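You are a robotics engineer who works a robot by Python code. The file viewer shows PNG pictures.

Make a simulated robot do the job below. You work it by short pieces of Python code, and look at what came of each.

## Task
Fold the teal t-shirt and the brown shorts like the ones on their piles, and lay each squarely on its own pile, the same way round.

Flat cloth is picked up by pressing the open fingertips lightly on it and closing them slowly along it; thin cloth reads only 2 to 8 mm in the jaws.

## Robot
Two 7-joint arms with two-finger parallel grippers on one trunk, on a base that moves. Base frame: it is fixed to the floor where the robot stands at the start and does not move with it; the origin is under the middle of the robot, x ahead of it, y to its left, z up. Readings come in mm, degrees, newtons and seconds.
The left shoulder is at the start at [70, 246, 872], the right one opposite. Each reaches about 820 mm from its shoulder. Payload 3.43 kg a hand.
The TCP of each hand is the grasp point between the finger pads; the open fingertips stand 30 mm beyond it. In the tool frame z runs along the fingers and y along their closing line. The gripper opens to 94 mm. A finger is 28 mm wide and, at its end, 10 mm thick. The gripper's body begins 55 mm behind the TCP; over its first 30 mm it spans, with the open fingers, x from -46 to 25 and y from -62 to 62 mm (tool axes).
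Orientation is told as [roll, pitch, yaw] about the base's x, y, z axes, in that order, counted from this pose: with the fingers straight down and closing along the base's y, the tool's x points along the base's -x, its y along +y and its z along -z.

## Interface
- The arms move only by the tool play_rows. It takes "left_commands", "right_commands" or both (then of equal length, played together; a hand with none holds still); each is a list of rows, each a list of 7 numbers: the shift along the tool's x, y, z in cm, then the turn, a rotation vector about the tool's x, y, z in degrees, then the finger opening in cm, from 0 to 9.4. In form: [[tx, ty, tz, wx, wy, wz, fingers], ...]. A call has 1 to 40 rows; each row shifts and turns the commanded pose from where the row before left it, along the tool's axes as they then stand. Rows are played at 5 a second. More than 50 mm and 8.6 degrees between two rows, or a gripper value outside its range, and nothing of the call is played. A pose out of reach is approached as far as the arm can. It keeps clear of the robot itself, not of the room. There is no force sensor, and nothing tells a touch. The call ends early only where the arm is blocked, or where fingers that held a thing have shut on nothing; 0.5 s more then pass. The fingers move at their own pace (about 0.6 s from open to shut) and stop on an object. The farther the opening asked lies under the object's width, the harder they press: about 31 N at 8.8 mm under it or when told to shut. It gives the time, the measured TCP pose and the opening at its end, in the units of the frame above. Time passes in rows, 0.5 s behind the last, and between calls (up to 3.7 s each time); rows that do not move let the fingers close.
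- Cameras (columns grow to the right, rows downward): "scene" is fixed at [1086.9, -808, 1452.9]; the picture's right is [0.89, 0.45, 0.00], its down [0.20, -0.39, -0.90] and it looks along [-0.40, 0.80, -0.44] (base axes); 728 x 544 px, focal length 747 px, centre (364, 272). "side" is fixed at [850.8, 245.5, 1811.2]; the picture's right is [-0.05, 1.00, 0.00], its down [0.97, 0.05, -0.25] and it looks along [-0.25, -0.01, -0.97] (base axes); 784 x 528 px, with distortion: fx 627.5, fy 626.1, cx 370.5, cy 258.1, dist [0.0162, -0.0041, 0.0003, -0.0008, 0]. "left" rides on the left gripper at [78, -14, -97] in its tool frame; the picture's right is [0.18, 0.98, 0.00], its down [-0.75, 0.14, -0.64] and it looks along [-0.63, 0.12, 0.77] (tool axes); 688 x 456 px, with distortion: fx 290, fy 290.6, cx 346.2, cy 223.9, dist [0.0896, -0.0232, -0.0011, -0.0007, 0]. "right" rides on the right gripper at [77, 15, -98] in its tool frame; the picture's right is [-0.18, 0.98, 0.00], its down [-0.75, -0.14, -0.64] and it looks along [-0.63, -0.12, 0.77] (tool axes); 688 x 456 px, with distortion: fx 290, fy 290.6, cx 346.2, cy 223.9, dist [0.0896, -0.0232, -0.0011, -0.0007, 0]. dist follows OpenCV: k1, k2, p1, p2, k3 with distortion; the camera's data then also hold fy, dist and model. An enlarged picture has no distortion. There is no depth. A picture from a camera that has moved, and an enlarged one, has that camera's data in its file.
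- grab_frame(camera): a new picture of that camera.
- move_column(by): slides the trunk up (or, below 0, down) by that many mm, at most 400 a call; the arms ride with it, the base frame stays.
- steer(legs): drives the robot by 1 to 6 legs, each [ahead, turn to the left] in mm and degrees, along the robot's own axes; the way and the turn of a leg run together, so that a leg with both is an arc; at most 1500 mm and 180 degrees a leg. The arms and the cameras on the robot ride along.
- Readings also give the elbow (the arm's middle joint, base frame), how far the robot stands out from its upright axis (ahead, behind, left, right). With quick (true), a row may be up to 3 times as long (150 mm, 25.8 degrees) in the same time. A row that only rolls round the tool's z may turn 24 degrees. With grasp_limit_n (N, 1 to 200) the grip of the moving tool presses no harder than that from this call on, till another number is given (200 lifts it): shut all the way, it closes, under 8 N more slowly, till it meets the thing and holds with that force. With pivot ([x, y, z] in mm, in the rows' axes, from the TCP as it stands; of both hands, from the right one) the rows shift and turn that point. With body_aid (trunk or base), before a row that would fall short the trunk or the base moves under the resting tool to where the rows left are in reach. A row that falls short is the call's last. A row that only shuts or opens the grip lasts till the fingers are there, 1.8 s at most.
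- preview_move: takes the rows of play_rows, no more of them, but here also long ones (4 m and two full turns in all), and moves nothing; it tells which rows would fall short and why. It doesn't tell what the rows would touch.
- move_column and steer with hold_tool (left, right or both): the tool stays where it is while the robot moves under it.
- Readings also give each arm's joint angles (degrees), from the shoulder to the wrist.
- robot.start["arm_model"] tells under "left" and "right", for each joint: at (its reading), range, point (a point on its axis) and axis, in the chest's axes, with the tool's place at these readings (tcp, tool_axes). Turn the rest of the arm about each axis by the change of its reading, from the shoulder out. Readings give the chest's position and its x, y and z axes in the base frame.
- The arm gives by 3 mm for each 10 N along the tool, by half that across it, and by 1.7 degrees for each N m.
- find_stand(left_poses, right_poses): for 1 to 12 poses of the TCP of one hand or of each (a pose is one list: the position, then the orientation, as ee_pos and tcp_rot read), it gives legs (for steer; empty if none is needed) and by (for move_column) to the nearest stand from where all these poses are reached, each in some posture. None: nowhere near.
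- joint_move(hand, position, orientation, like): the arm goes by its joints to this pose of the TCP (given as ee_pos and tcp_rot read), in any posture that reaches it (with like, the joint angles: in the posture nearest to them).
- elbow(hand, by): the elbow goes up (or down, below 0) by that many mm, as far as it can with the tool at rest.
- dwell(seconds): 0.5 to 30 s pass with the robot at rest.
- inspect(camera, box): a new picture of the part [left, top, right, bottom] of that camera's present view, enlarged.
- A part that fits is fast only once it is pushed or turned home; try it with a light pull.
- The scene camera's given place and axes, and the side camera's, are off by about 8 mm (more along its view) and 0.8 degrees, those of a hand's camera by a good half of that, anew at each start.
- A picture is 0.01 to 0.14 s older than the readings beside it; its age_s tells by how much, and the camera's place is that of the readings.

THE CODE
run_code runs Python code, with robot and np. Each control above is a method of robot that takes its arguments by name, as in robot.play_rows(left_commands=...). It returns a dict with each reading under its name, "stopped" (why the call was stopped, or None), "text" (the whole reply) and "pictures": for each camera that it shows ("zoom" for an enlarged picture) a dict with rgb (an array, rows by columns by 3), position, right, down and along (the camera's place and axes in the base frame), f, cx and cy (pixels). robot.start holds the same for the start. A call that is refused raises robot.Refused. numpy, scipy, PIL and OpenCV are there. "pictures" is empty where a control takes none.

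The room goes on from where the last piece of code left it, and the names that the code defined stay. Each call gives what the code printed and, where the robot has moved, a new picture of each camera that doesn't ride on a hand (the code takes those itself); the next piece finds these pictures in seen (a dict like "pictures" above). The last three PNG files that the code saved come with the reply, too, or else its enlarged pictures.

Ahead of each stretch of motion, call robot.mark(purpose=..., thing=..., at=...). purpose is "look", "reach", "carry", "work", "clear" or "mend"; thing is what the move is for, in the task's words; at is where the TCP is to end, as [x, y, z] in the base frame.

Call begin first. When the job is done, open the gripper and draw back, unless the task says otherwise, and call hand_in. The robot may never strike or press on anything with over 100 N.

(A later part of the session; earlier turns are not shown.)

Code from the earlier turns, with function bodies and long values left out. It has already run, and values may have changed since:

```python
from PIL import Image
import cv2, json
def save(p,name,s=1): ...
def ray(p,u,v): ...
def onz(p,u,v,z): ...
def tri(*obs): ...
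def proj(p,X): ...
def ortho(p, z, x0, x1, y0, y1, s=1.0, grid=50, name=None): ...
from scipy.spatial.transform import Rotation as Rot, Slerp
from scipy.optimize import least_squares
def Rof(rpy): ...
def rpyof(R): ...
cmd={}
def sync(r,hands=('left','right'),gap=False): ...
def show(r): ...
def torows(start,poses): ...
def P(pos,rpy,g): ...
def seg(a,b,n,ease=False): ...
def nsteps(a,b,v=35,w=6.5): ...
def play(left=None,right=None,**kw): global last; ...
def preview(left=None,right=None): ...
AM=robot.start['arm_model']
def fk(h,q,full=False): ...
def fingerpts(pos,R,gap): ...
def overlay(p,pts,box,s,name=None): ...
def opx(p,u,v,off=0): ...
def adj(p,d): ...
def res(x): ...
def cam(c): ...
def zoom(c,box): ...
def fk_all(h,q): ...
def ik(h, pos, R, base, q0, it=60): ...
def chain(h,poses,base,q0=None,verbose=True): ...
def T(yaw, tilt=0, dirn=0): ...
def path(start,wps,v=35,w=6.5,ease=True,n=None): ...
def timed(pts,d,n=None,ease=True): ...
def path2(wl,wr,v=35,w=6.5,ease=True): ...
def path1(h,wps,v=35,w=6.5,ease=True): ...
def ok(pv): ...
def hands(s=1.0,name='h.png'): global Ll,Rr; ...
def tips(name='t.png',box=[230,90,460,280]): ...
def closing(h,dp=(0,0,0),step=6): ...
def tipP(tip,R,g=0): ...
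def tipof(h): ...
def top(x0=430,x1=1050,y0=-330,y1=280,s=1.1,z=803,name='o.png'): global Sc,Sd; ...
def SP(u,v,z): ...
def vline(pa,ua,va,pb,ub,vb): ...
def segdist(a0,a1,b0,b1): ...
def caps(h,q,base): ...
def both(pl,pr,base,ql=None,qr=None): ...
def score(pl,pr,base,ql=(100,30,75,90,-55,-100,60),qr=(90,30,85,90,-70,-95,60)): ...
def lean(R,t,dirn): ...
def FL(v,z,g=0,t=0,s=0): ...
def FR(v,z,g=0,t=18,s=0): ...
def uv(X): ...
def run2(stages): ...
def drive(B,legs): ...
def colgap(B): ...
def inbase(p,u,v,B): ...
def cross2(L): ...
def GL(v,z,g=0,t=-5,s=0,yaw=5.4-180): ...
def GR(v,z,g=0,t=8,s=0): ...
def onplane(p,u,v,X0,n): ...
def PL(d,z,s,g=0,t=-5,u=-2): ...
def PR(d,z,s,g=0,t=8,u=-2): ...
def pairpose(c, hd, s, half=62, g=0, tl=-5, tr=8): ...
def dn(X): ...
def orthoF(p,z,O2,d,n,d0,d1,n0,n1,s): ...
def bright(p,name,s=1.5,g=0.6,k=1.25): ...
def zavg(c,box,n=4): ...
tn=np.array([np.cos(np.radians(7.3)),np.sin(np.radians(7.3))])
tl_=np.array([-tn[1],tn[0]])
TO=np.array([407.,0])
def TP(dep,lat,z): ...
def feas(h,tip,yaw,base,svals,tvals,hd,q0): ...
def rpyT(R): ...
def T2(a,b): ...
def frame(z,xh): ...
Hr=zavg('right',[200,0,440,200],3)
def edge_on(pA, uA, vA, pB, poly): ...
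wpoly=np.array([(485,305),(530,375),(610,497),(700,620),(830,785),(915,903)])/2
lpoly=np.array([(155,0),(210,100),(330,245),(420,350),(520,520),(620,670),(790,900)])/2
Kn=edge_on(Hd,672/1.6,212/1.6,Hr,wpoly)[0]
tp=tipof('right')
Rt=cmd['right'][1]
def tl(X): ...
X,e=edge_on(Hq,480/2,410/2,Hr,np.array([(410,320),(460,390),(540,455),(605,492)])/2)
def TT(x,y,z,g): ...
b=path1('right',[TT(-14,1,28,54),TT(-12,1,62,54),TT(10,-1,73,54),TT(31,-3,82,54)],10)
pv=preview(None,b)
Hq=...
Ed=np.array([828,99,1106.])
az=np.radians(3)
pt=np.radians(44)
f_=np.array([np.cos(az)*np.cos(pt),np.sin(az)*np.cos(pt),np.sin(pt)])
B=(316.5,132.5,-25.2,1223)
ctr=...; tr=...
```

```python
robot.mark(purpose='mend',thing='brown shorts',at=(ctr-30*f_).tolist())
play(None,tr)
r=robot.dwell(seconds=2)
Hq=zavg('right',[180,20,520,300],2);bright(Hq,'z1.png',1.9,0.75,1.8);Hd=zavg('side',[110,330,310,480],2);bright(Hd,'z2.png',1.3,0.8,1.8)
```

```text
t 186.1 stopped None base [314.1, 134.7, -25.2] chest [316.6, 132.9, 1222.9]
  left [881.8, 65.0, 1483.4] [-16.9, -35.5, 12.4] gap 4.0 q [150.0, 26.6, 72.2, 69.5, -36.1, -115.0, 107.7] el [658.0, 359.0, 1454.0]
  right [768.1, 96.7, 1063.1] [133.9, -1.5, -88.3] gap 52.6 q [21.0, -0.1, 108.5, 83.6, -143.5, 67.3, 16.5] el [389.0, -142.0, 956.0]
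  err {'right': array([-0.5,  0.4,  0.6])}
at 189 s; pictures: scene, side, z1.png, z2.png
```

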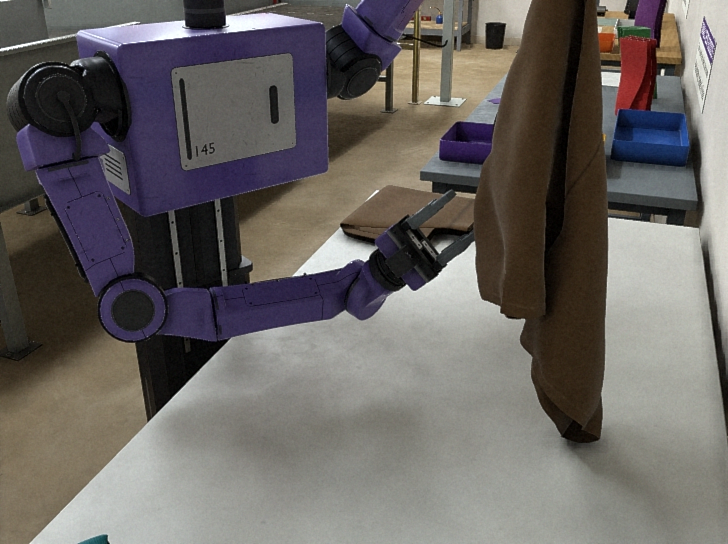

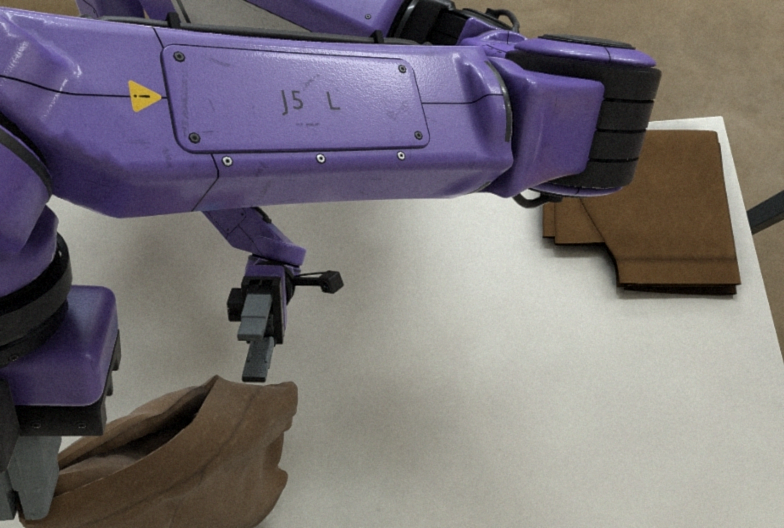

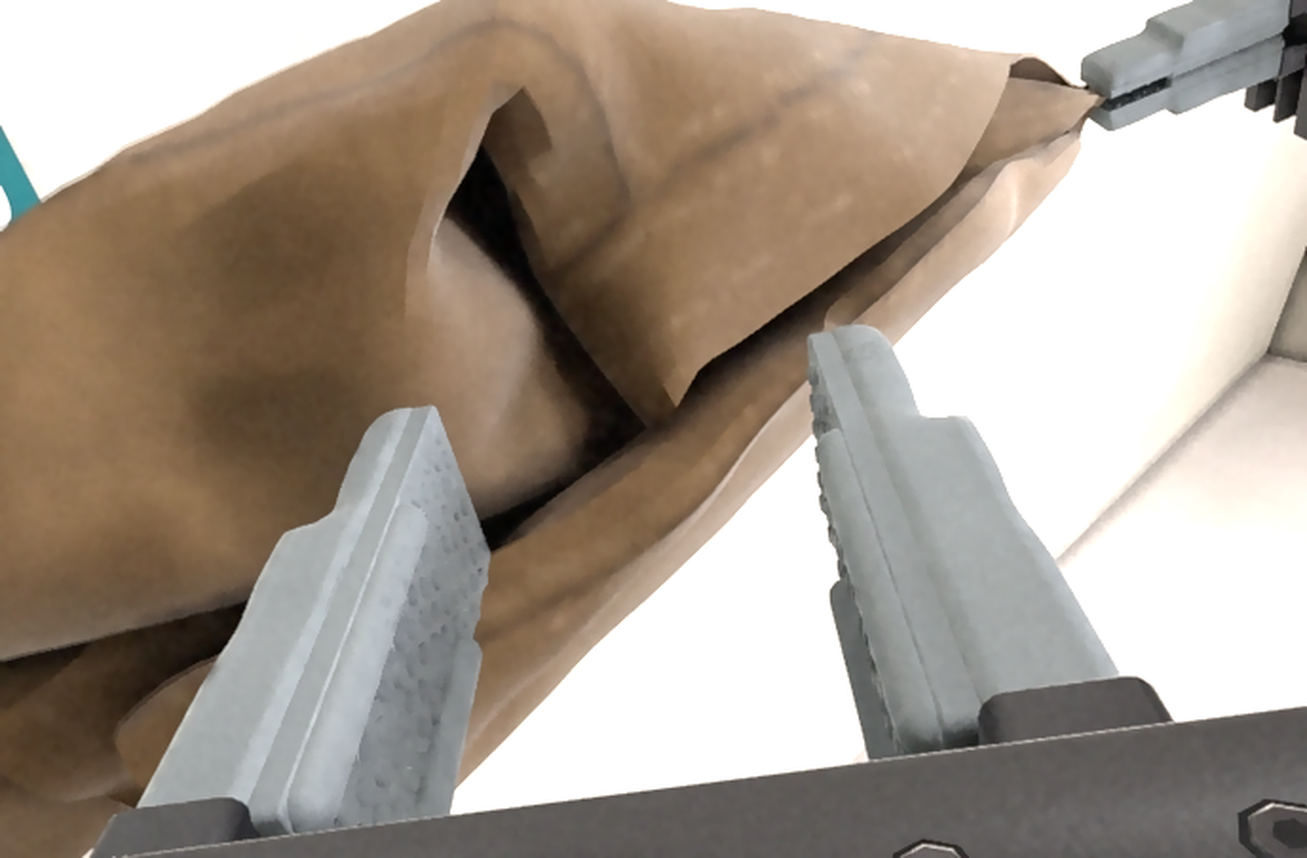

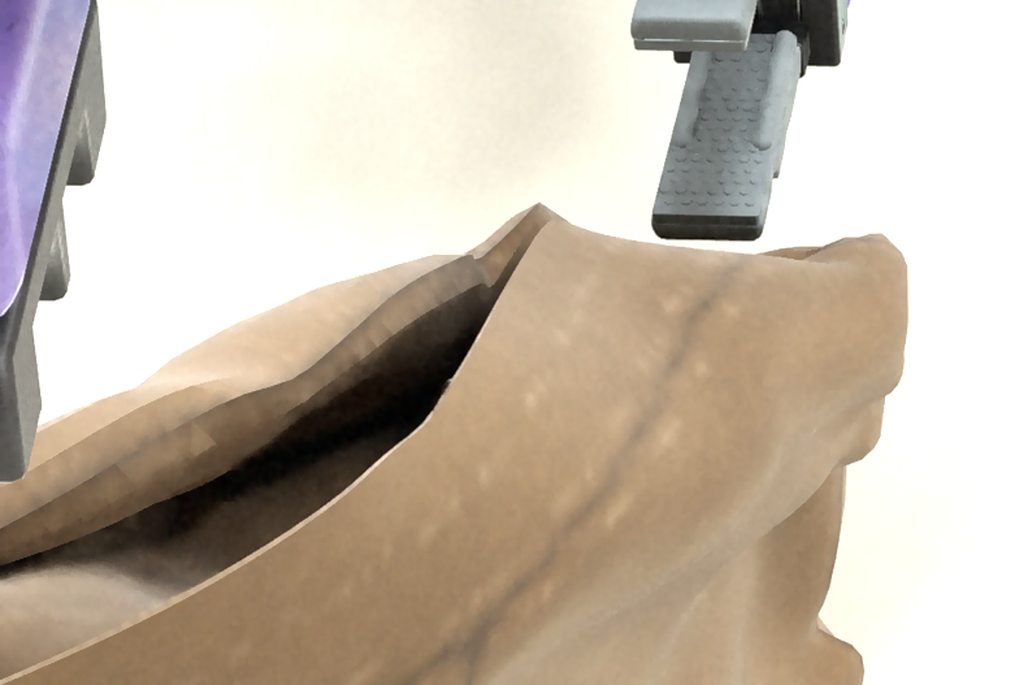

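```python
tp=tipof('right');Rt=cmd['right'][1]
print('tool axes',Rt.T)
Kq=edge_on(Hd,548/1.3,222/1.3,Hq,np.array([(715,362),(830,280),(950,190),(985,135),(1010,65)])/1.9);print('K now',Kq)
sh=Kq[0]-Kn;print(sh)
Hrm=dict(Hr);Hrm['position']=Hr['position']+np.r_[sh[:2]*1.3,0]
for n,(p,q) in dict(junction=((660,145),(628,207)),seam=((485,305),(715,362)),loop=((412,282),(676,405)),fold=((580,120),(556,283))).items():
    X,e=tri((Hrm,p[0]/2,p[1]/2),(Hq,q[0]/1.9,q[1]/1.9));print(n,X,e,tl(X))
im=np.array(Image.open('z1.png'))
for dz,col in ((68,(255,0,0)),(40,(0,0,255))):
    pts=fingerpts(cmd['right'][0]+dz*Rt[:,2],Rt,55)
    for u,v in proj(Hq,pts)*1.9: cv2.circle(im,(int(u),int(v)),4,col,-1)
Image.fromarray(im).save('z3.png')
```

```text
tool axes [[-0.   1.  -0. ]
 [-0.7 -0.   0.7]
 [ 0.7  0.   0.7]]
K now (array([ 820.2,   97.1, 1219.1]), np.float64(2.5))
[ 4.   4.9 14.5]
junction [ 825.3  124.3 1118.9] [0.2, 0.2] [25.   1.2 50.9]
seam [ 816.5   92.  1126.3] [0.7, 0.7] [-7.3 12.6 48.6]
loop [ 820.6   84.8 1117.5] [1.5, 1.5] [-14.2   3.4  45.1]
fold [ 835.   115.1 1106.3] [1.0, 1.0] [ 15.9 -14.6  48.8]
at 189 s; pictures: z3.png
```

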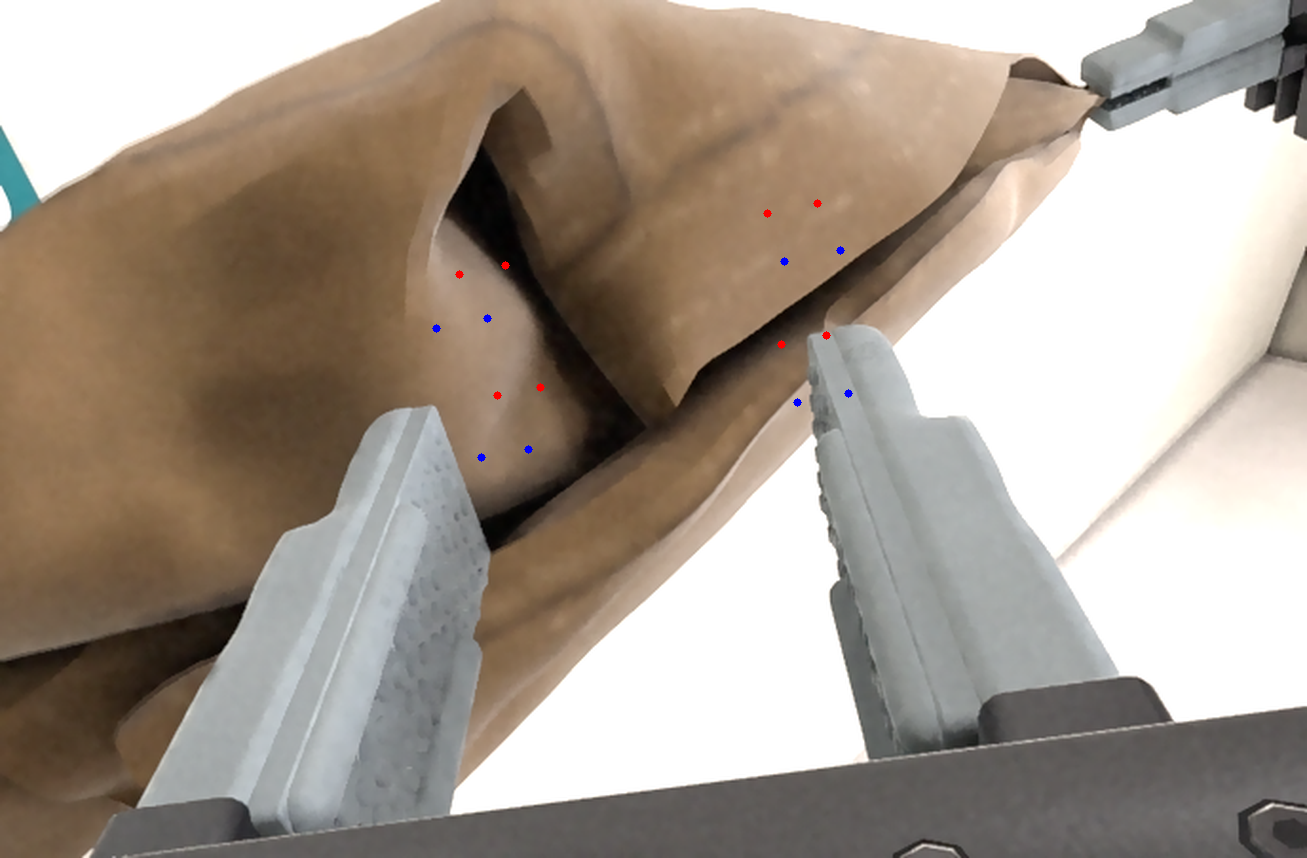

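```python
b=path1('right',[TT(3,5,35,55),TT(3,6,72,55)],13)
pv=preview(None,b)
if ok(pv):
    play(None,b);Hq=zoom('right',[180,20,520,300]);bright(Hq,'z1.png',1.7,0.75,1.8)
```

```text
every row is in reach
t 190.8 stopped None base [314.1, 134.7, -25.2] chest [316.5, 132.6, 1222.9]
  left [881.8, 64.7, 1483.4] [-16.9, -35.6, 12.4] gap 4.0 q [150.0, 26.7, 72.2, 69.5, -36.1, -115.0, 107.7] el [658.0, 359.0, 1454.0]
  right [815.7, 101.9, 1117.0] [133.9, -1.4, -88.3] gap 55.4 q [28.1, -5.8, 111.6, 80.5, -135.5, 60.8, 15.8] el [429.1, -130.0, 976.1]
  err {'right': array([-0.4, -0.1,  0.3])}
at 191 s; pictures: scene, side, z1.png
```

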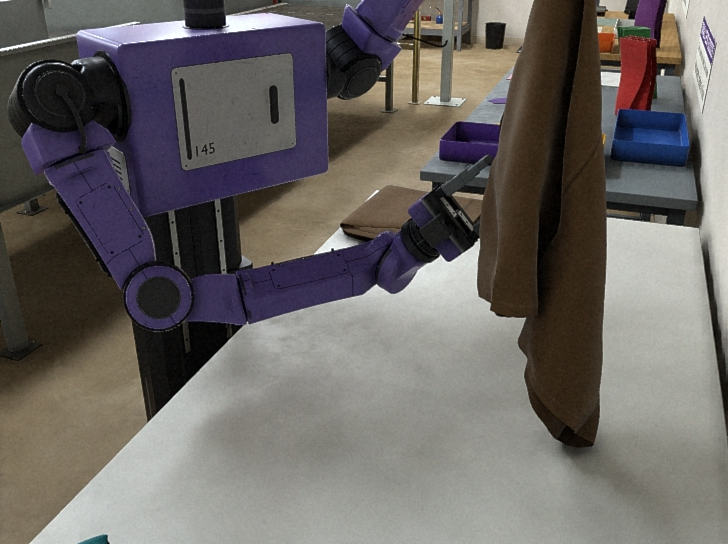

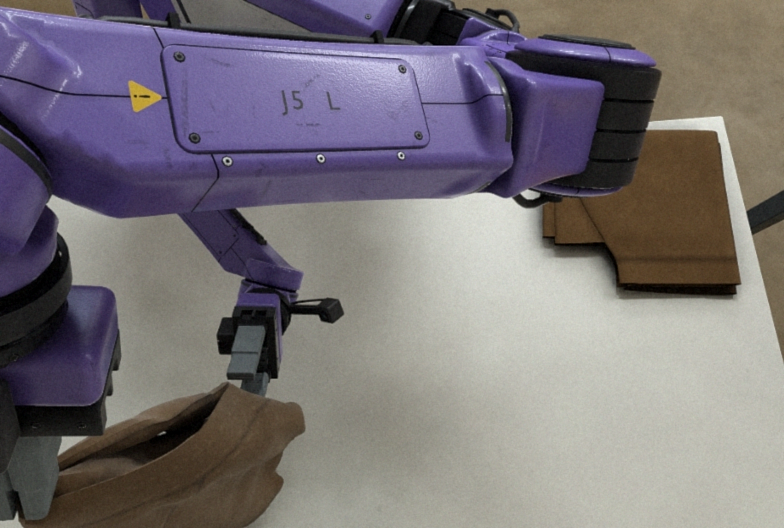

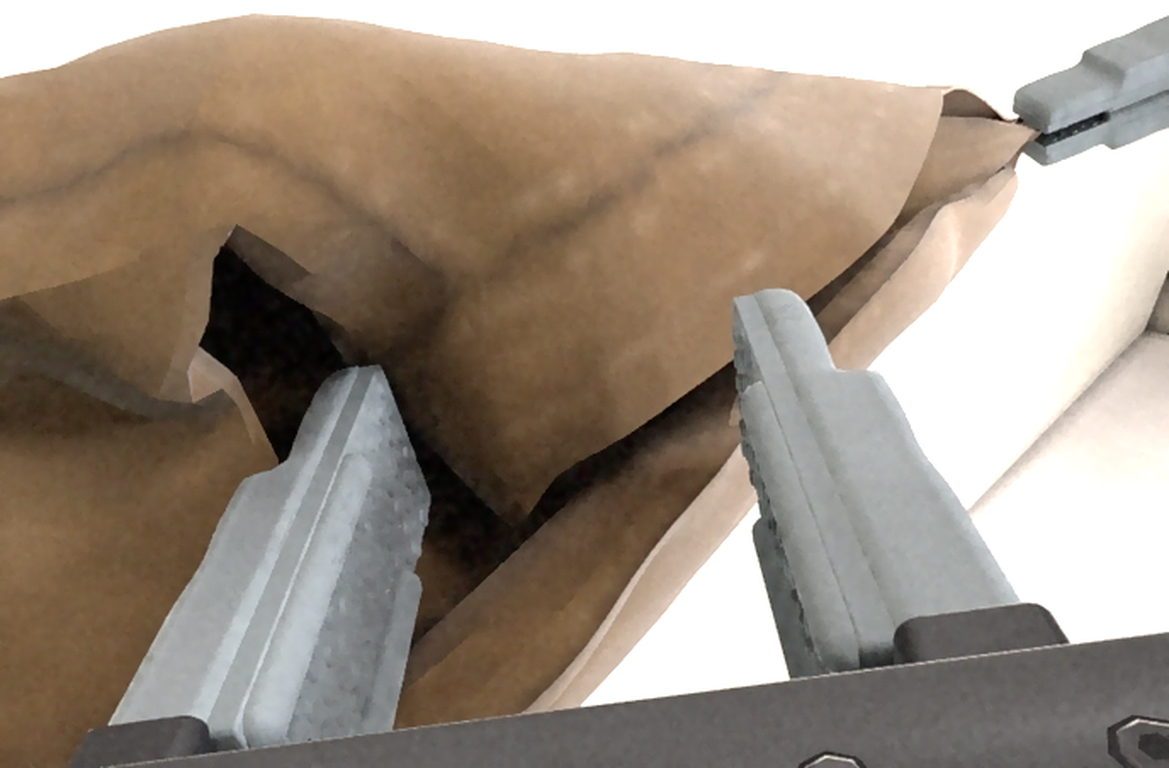

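```python
pts0=np.array([[825.3,124.3,1118.9],[816.5,92,1126.3],[820.6,84.8,1117.5]]);obs=np.array([(452,288),(560,474),(525,521)])/1.7
Sd=cam('side');K0=np.array([817.5,96,1207.]);K0=onz(Hd,548/1.3,222/1.3,1207)
Hd2=zoom('side',[110,330,310,480]);bright(Hd2,'z2.png',1.3,0.8,1.8)
def mv(x,X):
    R=Rot.from_rotvec(x,degrees=True).as_matrix();c=tipof('left');return (X-c)@R.T+c
f=lambda x:np.r_[(proj(Hq,mv(x,pts0))-obs).ravel()/3,(proj(Sd,mv(x,K0))[0]-[228.5,383])/1.5]
s_=least_squares(f,np.zeros(3));print(s_.x,s_.fun)
tp=tipof('right');Rt=cmd['right'][1]
for X in mv(s_.x,np.vstack([pts0,[835,115.1,1106.3]])): print(X,tl(X))
```

```text
[ 1.9 -1.9 -0.1] [ 0.1 -0.9  2.1 -0.3 -0.5  1.  -1.2  3.3]
[ 836.5  135.5 1118.9] [ 32.9 -12.7 -12.5]
[ 827.5  102.9 1125. ] [  0.5  -2.  -16.1]
[ 831.8   96.  1116.1] [ -6.3 -11.4 -19.3]
[ 846.6  126.6 1106.3] [ 24.1 -28.7 -14.3]
at 193 s; pictures: z2.png
```

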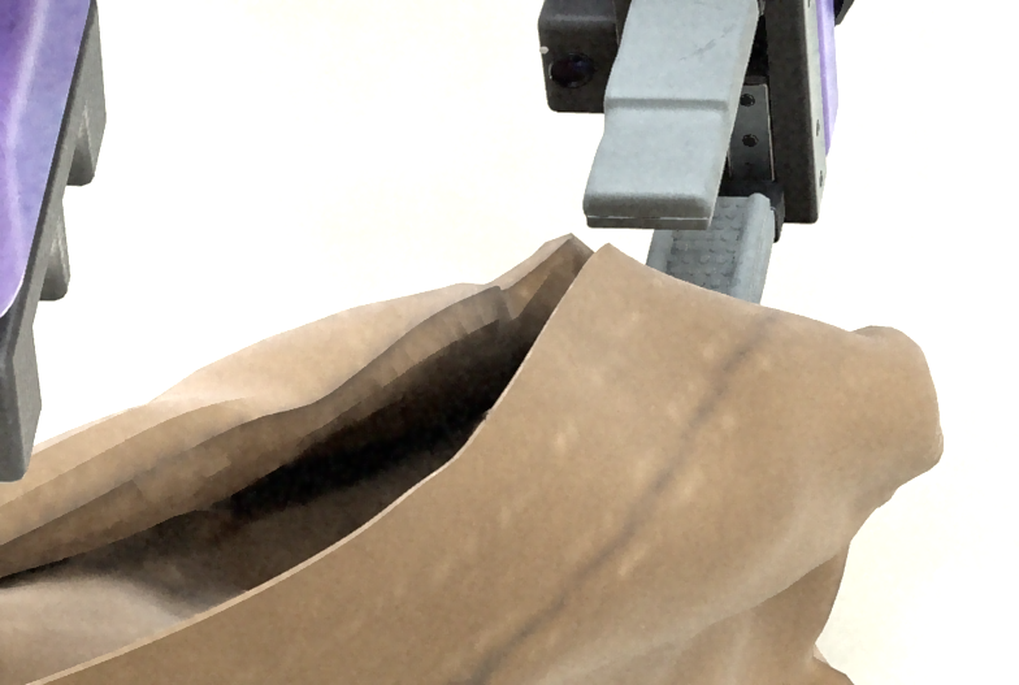

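```python
b=path1('right',[tipP(tp+[1,2,15],Rt,55)],6)
play(None,b);bright(zoom('right',[180,20,520,300]),'z1.png',1.5,0.75,1.8)
```

```text
t 194.0 stopped None base [314.1, 134.7, -25.2] chest [316.5, 132.6, 1224.0]
  left [881.8, 64.7, 1483.4] [-16.9, -35.5, 12.4] gap 4.0 q [150.0, 26.8, 72.2, 69.8, -36.2, -114.8, 107.8] el [659.0, 360.0, 1454.0]
  right [816.4, 103.7, 1132.0] [133.9, -1.4, -88.4] gap 55.4 q [27.5, -6.6, 113.1, 82.1, -134.8, 58.0, 15.2] el [428.0, -126.0, 977.0]
  err {'right': array([-0.7, -0.3,  0.3])}
at 194 s; pictures: scene, side, z1.png
```

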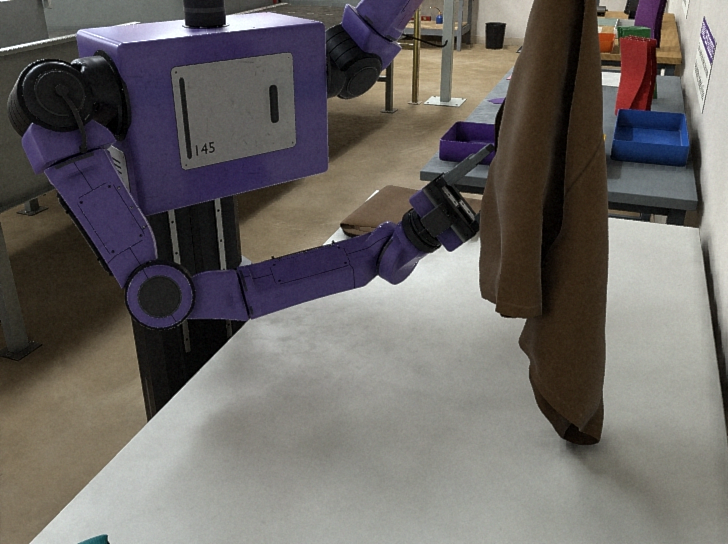

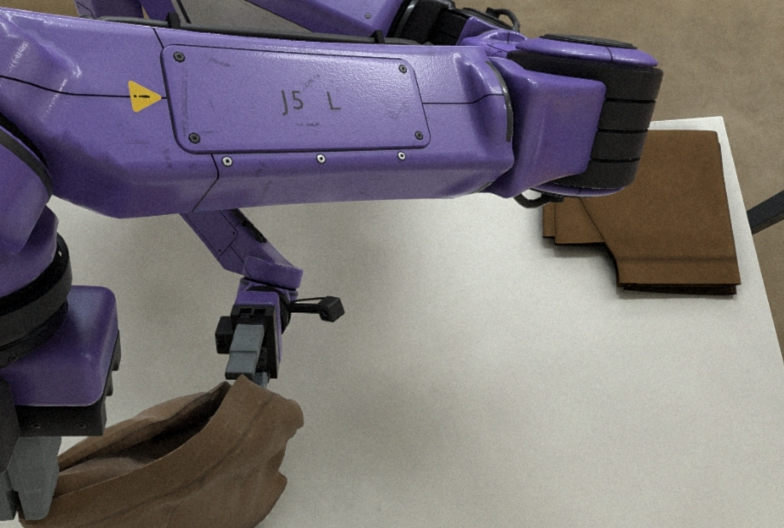

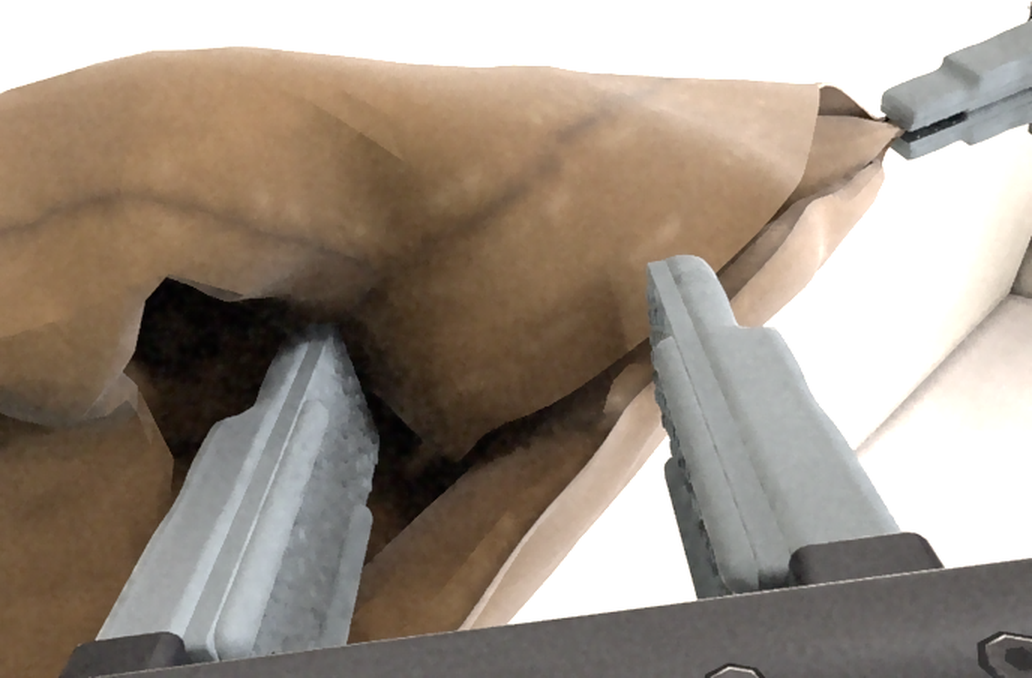

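```python
Rt=cmd['right'][1]
play(None,closing('right',Rt@np.array([2,17,9.]),6));bright(zoom('right',[180,20,520,300]),'z1.png',1.5,0.75,1.8)
```

```text
t 196.3 stopped None base [314.1, 134.7, -25.2] chest [316.4, 132.6, 1224.0]
  left [881.6, 64.7, 1483.5] [-16.9, -35.6, 12.4] gap 4.0 q [150.0, 26.8, 72.2, 69.8, -36.2, -114.8, 107.8] el [659.0, 360.0, 1454.0]
  right [810.8, 105.6, 1150.9] [133.9, -1.4, -88.4] gap 7.6 q [27.1, -6.6, 113.8, 85.7, -132.1, 55.4, 12.5] el [427.0, -125.0, 976.0]
  err {'right': array([-0.9, -0.7,  0.8])}
at 197 s; pictures: scene, side, z1.png
```

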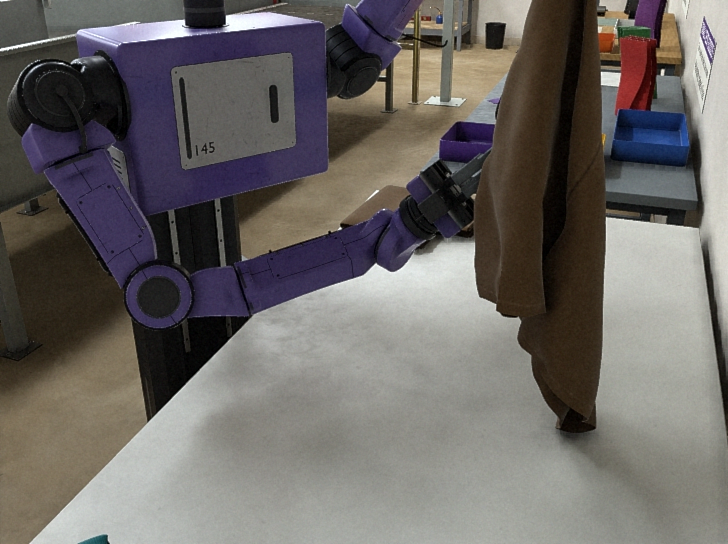

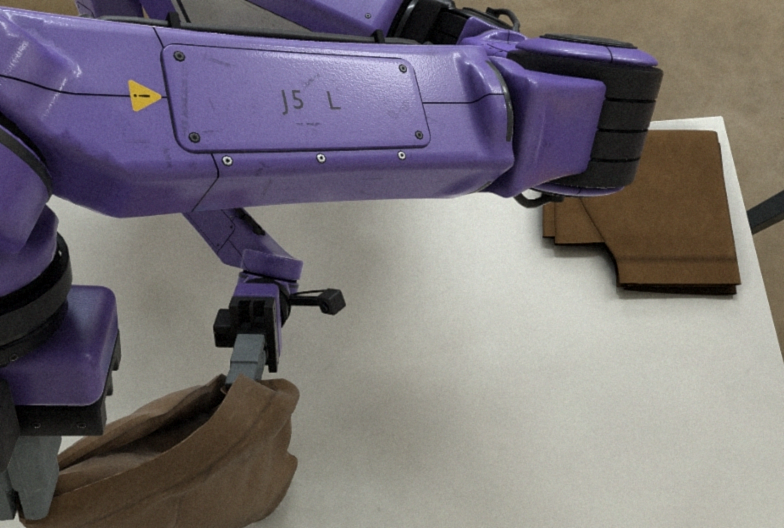

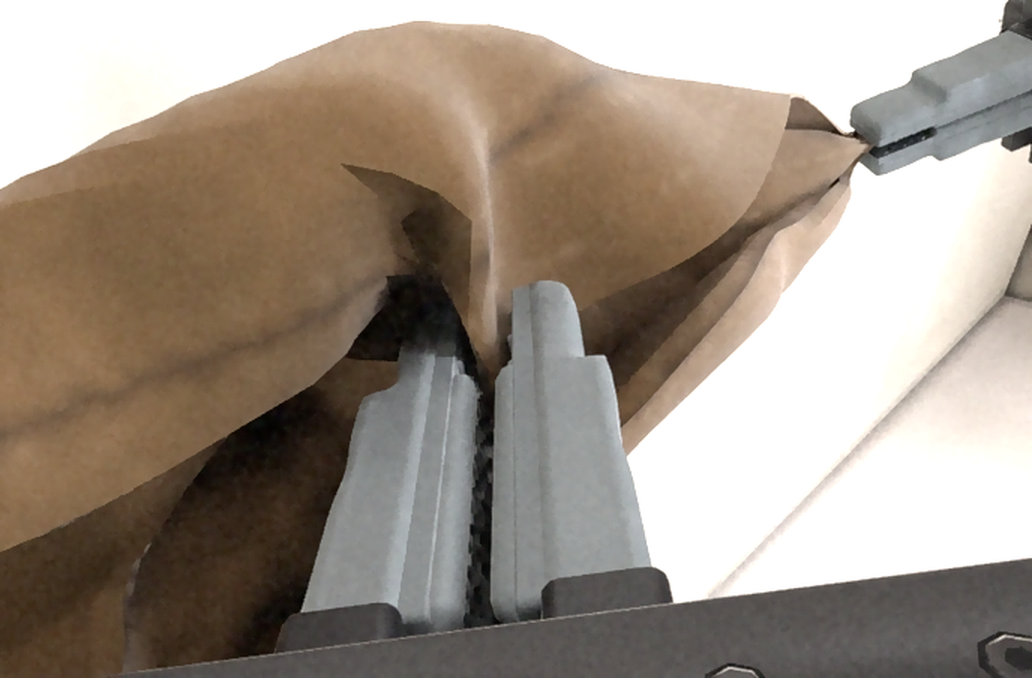

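```python
def LR(dep,lat,z,t,s,g=0,yaw=7.3): return tipP(TP(dep,lat,z),lean(T(yaw,t,7.3),s,-82.7),g)
Lf=LR(492,-170,1345,35,25);Rf=LR(172,-170,1345,42,-15)
l0,r0=tipof('left'),tipof('right');l1,r1=Lf[0]+30*Lf[1][:,2],Rf[0]+30*Rf[1][:,2]
n=30;s=np.arange(1,n+1)/n;s=0.5*s+0.5*(0.5-0.5*np.cos(np.pi*s))
sl=Slerp([0,1],Rot.from_matrix([cmd['left'][1],Lf[1]]));sr=Slerp([0,1],Rot.from_matrix([cmd['right'][1],Rf[1]]))
a=[];b=[]
for k in s:
    L=l0+(l1-l0)*k;v=(r0-l0)*(1-k)+(r1-l1)*k;d=np.linalg.norm(r0-l0)*(1-k)+np.linalg.norm(r1-l1)*k
    a.append(tipP(L,sl(k).as_matrix()));b.append(tipP(L+v/np.linalg.norm(v)*d,sr(min(1,k*1.1)).as_matrix()))
print(max(np.degrees(Rot.from_matrix(x[1].T@y[1]).magnitude()) for x,y in zip(b,b[1:])))
pv=preview(a,b)
if ok(pv):
    robot.mark(purpose='work',thing='brown shorts',at=Rf[0].tolist())
    play(a,b);hands()
```

```text
5.119843014809009
right hand would fall short: row 12, 13, 14, 15, 16, 17, 18, 19, 20, 21, 22, 23, 24, 25, 26, 28 (row 12: joint 4 at its end (1 is at the shoulder); short by 6.0 mm and 1.0 degrees; another posture of the arm reaches the last pose; with body_aid the robot looks for a place from which the rows are in reach)
at 197 s; pictures: scene, side
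```

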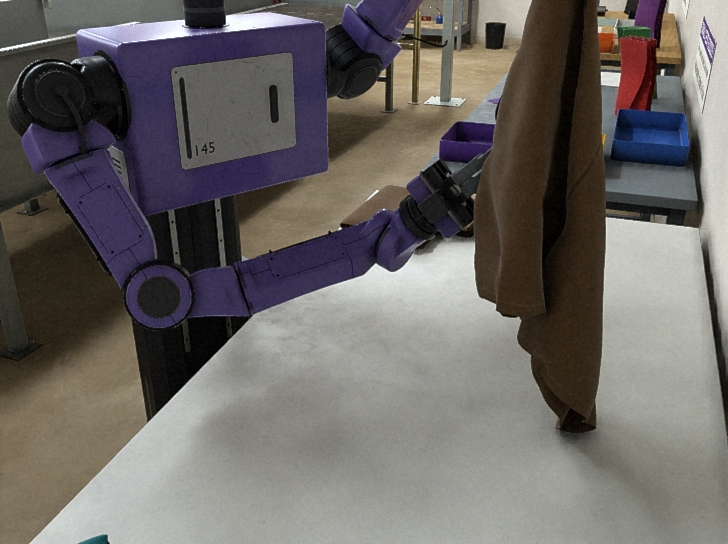

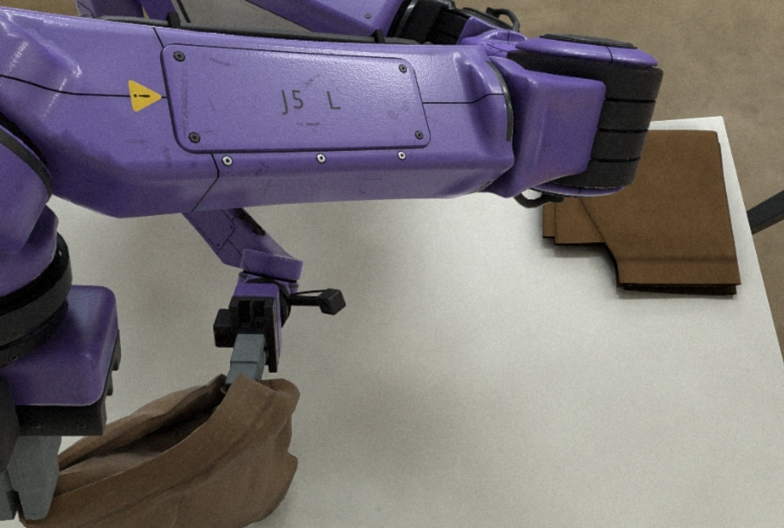

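```python
def spread(Lf,Rf,n=32,kr=1.7,pw=1.6):
    l1,r1=Lf[0]+30*Lf[1][:,2],Rf[0]+30*Rf[1][:,2]
    s=np.arange(1,n+1)/n;s=0.5*s+0.5*(0.5-0.5*np.cos(np.pi*s))
    sl=Slerp([0,1],Rot.from_matrix([cmd['left'][1],Lf[1]]));sr=Slerp([0,1],Rot.from_matrix([cmd['right'][1],Rf[1]]))
    a=[];b=[]
    for k0 in s:
        k=k0**pw;L=l0+(l1-l0)*k0;v=(r0-l0)*(1-k)+(r1-l1)*k;d=np.linalg.norm(r0-l0)*(1-k)+np.linalg.norm(r1-l1)*k
        a.append(tipP(L,sl(k0).as_matrix()));b.append(tipP(L+v/np.linalg.norm(v)*d,sr(1-(1-k0)**kr).as_matrix()))
    return a,b
Rf=LR(178,-170,1345,36,-20);Lf=LR(498,-170,1345,35,25)
a,b=spread(Lf,Rf)
print([int(np.linalg.norm(x[0]-190*x[1][:,2]-[274,-118,1223])) for x in b])
print(max(np.degrees(Rot.from_matrix(x[1].T@y[1]).magnitude()) for x,y in zip([cmd['right']]+b,b)))
pv=preview(a,b)
if ok(pv):
    robot.mark(purpose='work',thing='brown shorts',at=Rf[0].tolist())
    play(a,b);hands()
```

```text
[490, 478, 465, 451, 436, 421, 405, 389, 372, 357, 341, 326, 312, 299, 286, 276, 267, 261, 258, 259, 263, 271, 281, 293, 305, 318, 330, 341, 350, 359, 366, 372]
5.380728006259495
every row is in reach
t 204.0 stopped None base [314.1, 134.7, -25.2] chest [316.4, 132.3, 1222.8]
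  left [902.8, -97.4, 1367.3] [-29.7, -31.4, 23.6] gap 4.0 q [136.1, 11.3, 69.6, 65.7, -52.5, -88.7, 118.1] el [685.0, 264.0, 1424.0]
  right [588.8, -157.1, 1368.3] [24.5, -33.5, -7.0] gap 3.2 q [135.1, 65.7, 96.6, 118.4, 99.6, 95.2, -169.3] el [259.0, -391.0, 1329.0]
  err {'left': array([-1.4, -0.2,  0. ]), 'right': array([ 0.1, -0.6,  0.5])}
at 205 s; pictures: scene, side, h.png
```

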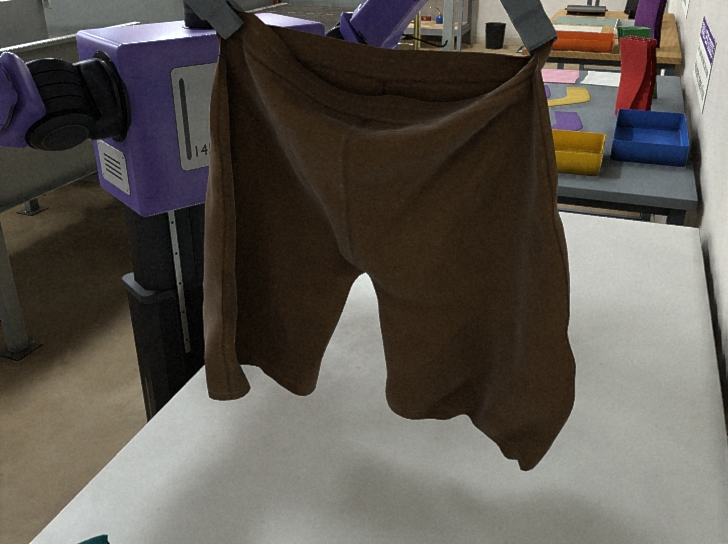

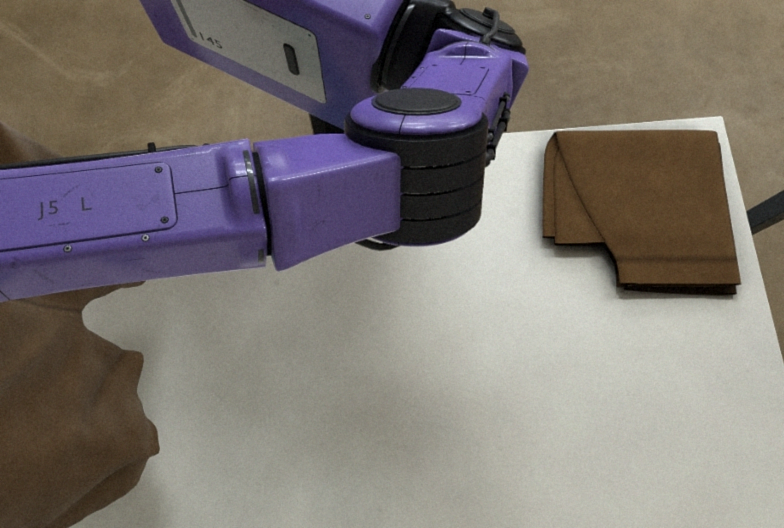

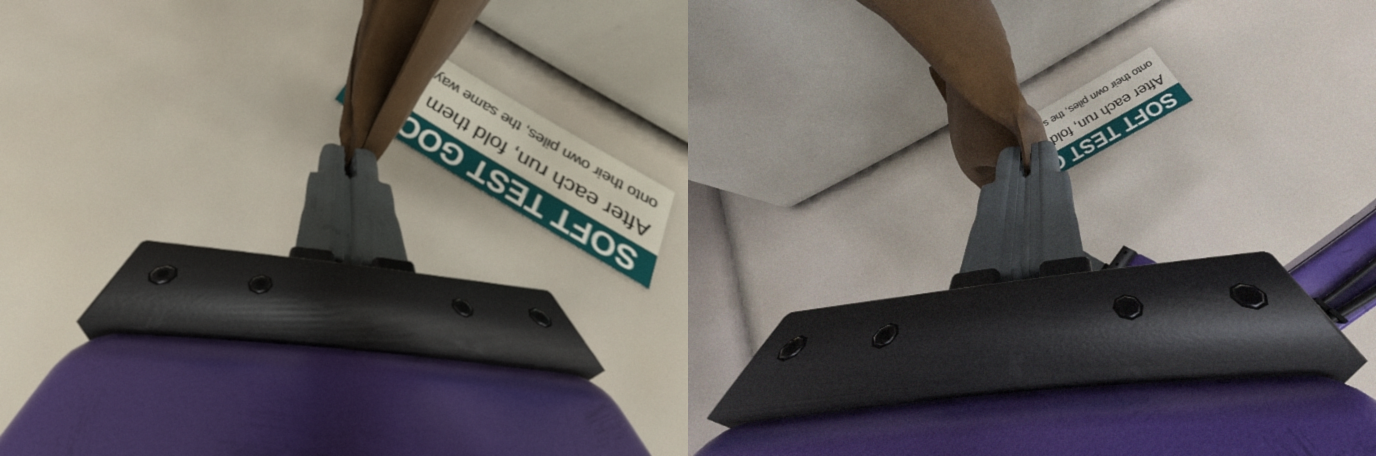

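```python
Hs=zavg('scene',[180,0,600,240],2);bright(Hs,'z1.png',1.8,0.7,2.0)
Hs2=zavg('scene',[180,230,600,490],2);bright(Hs2,'z2.png',1.6,0.7,2.0)
bright(zoom('right',[230,30,440,200]),'z3.png',1.4,0.7,1.6)
Sc=cam('scene');Sd=cam('side')
n3=np.r_[tl_,0]
for n,(u,v) in dict(nearOut=(228,400),nearIn=(305,395),farIn=(400,417),farOut=(527,470),crotch=(362,273)).items():
    X=onplane(Sc,u,v,TP(0,-170,0),n3);print(n,round((X[:2]-TO)@tn),round(X[2]))
```

```text
nearOut 121 853
nearIn 237 888
farIn 366 885
farOut 527 846
crotch 316 1077
at 212 s; pictures: z1.png, z2.png, z3.png
```

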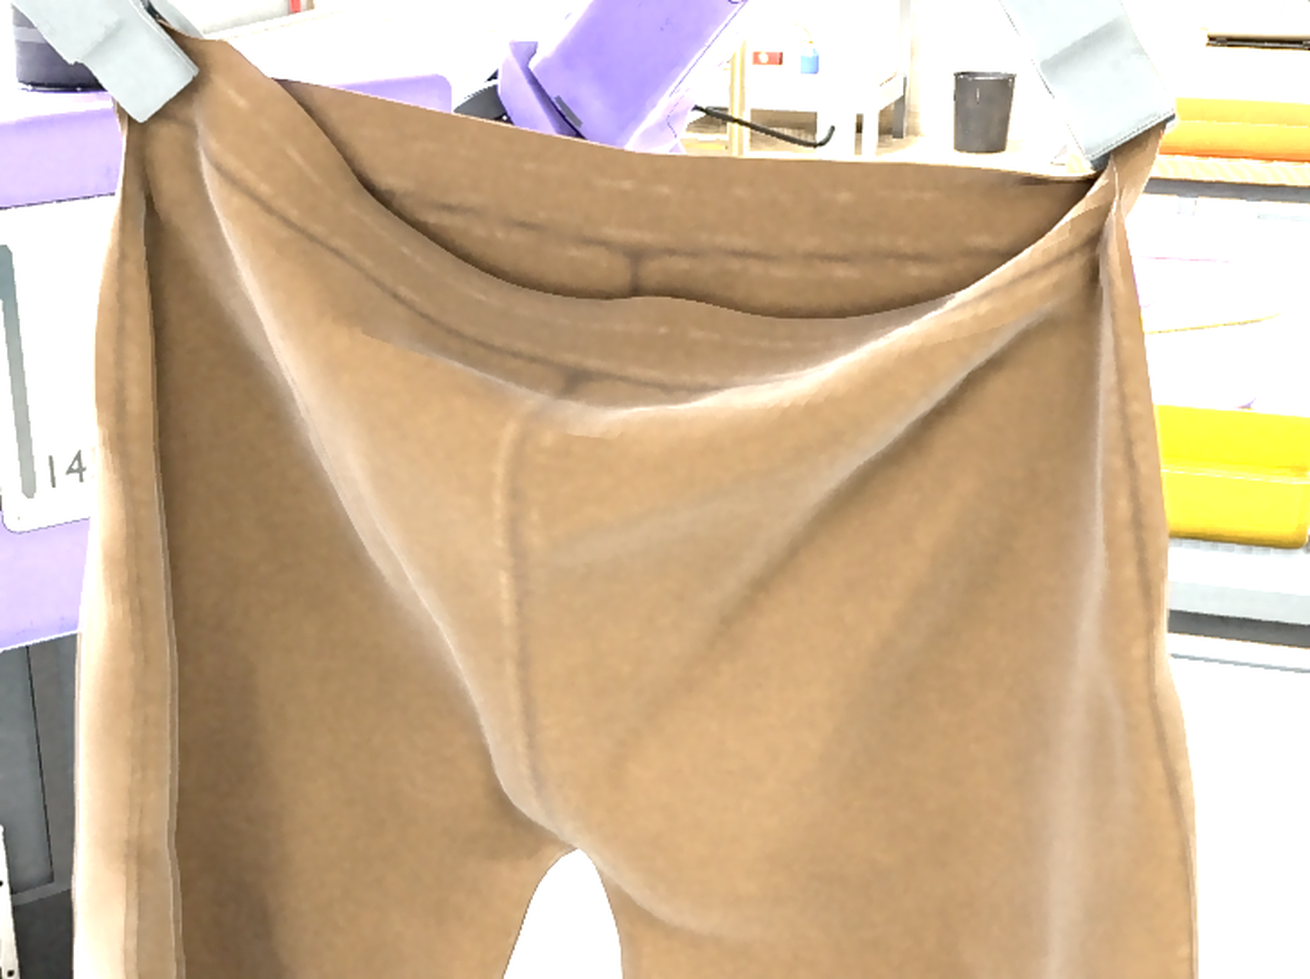

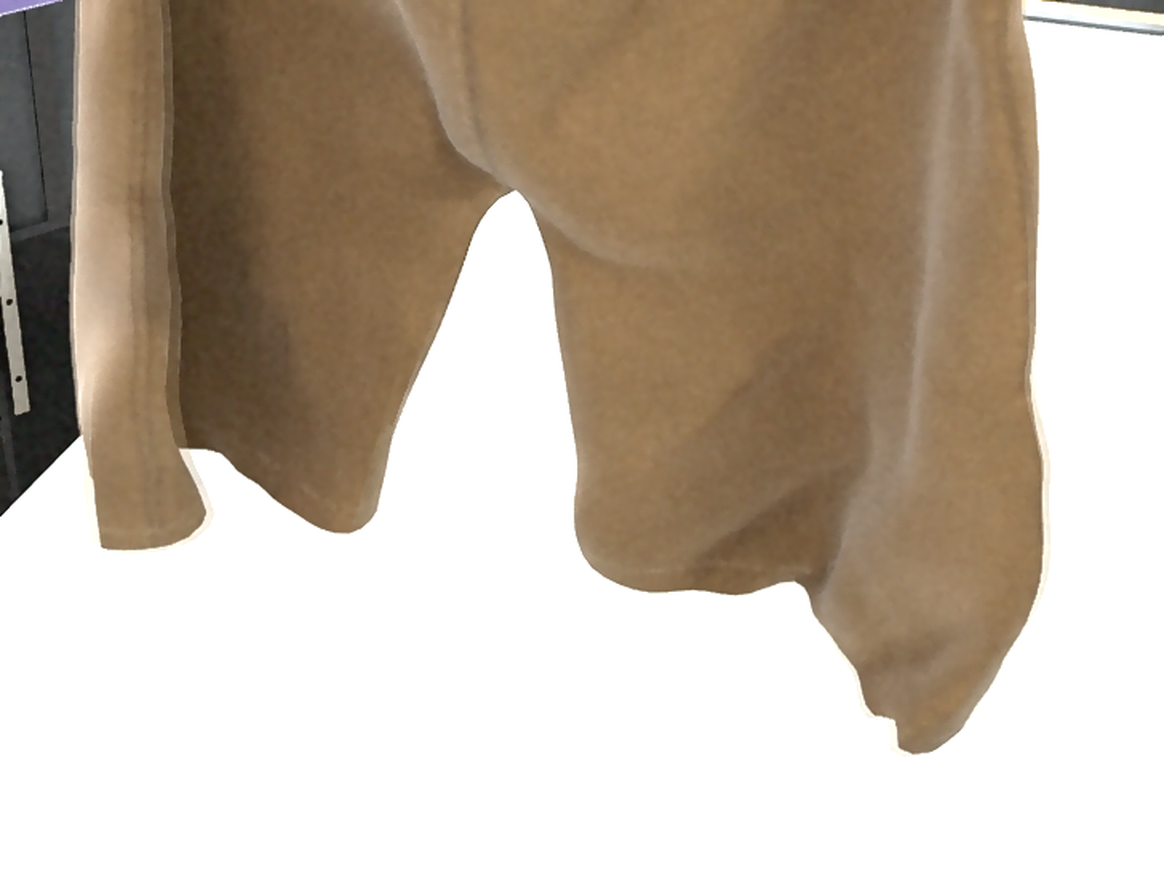

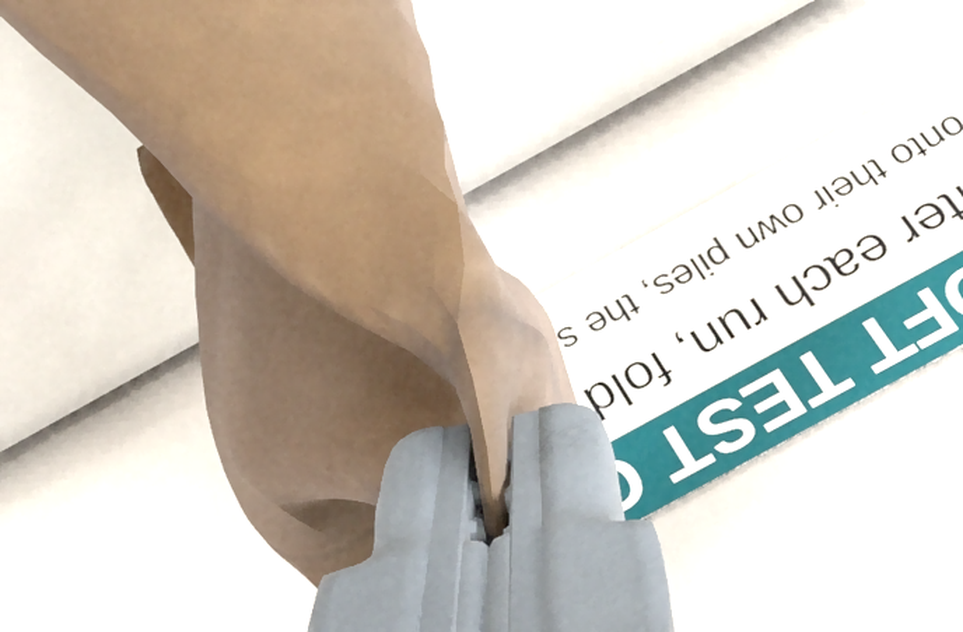

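```python
print(TO,tn,tl_)
for h in AM: print(h,AM[h]['range'])
Sc=cam('scene');Sd=cam('side');save(Sc,'sc.png',1.5);save(Sd,'sd.png',1.5)
hands()
```

```text
[407.   0.] [1.  0.1] [-0.1  1. ]
left [[-66.0, 170.0], [-23.0, 147.0], [-147.0, 147.0], [2.0, 144.0], [-164.0, 164.0], [-164.0, 164.0], [-172.0, 172.0]]
right [[-66.0, 170.0], [-23.0, 147.0], [-147.0, 147.0], [2.0, 144.0], [-164.0, 164.0], [-164.0, 164.0], [-172.0, 172.0]]
at 212 s; pictures: sc.png, sd.png, h.png
```

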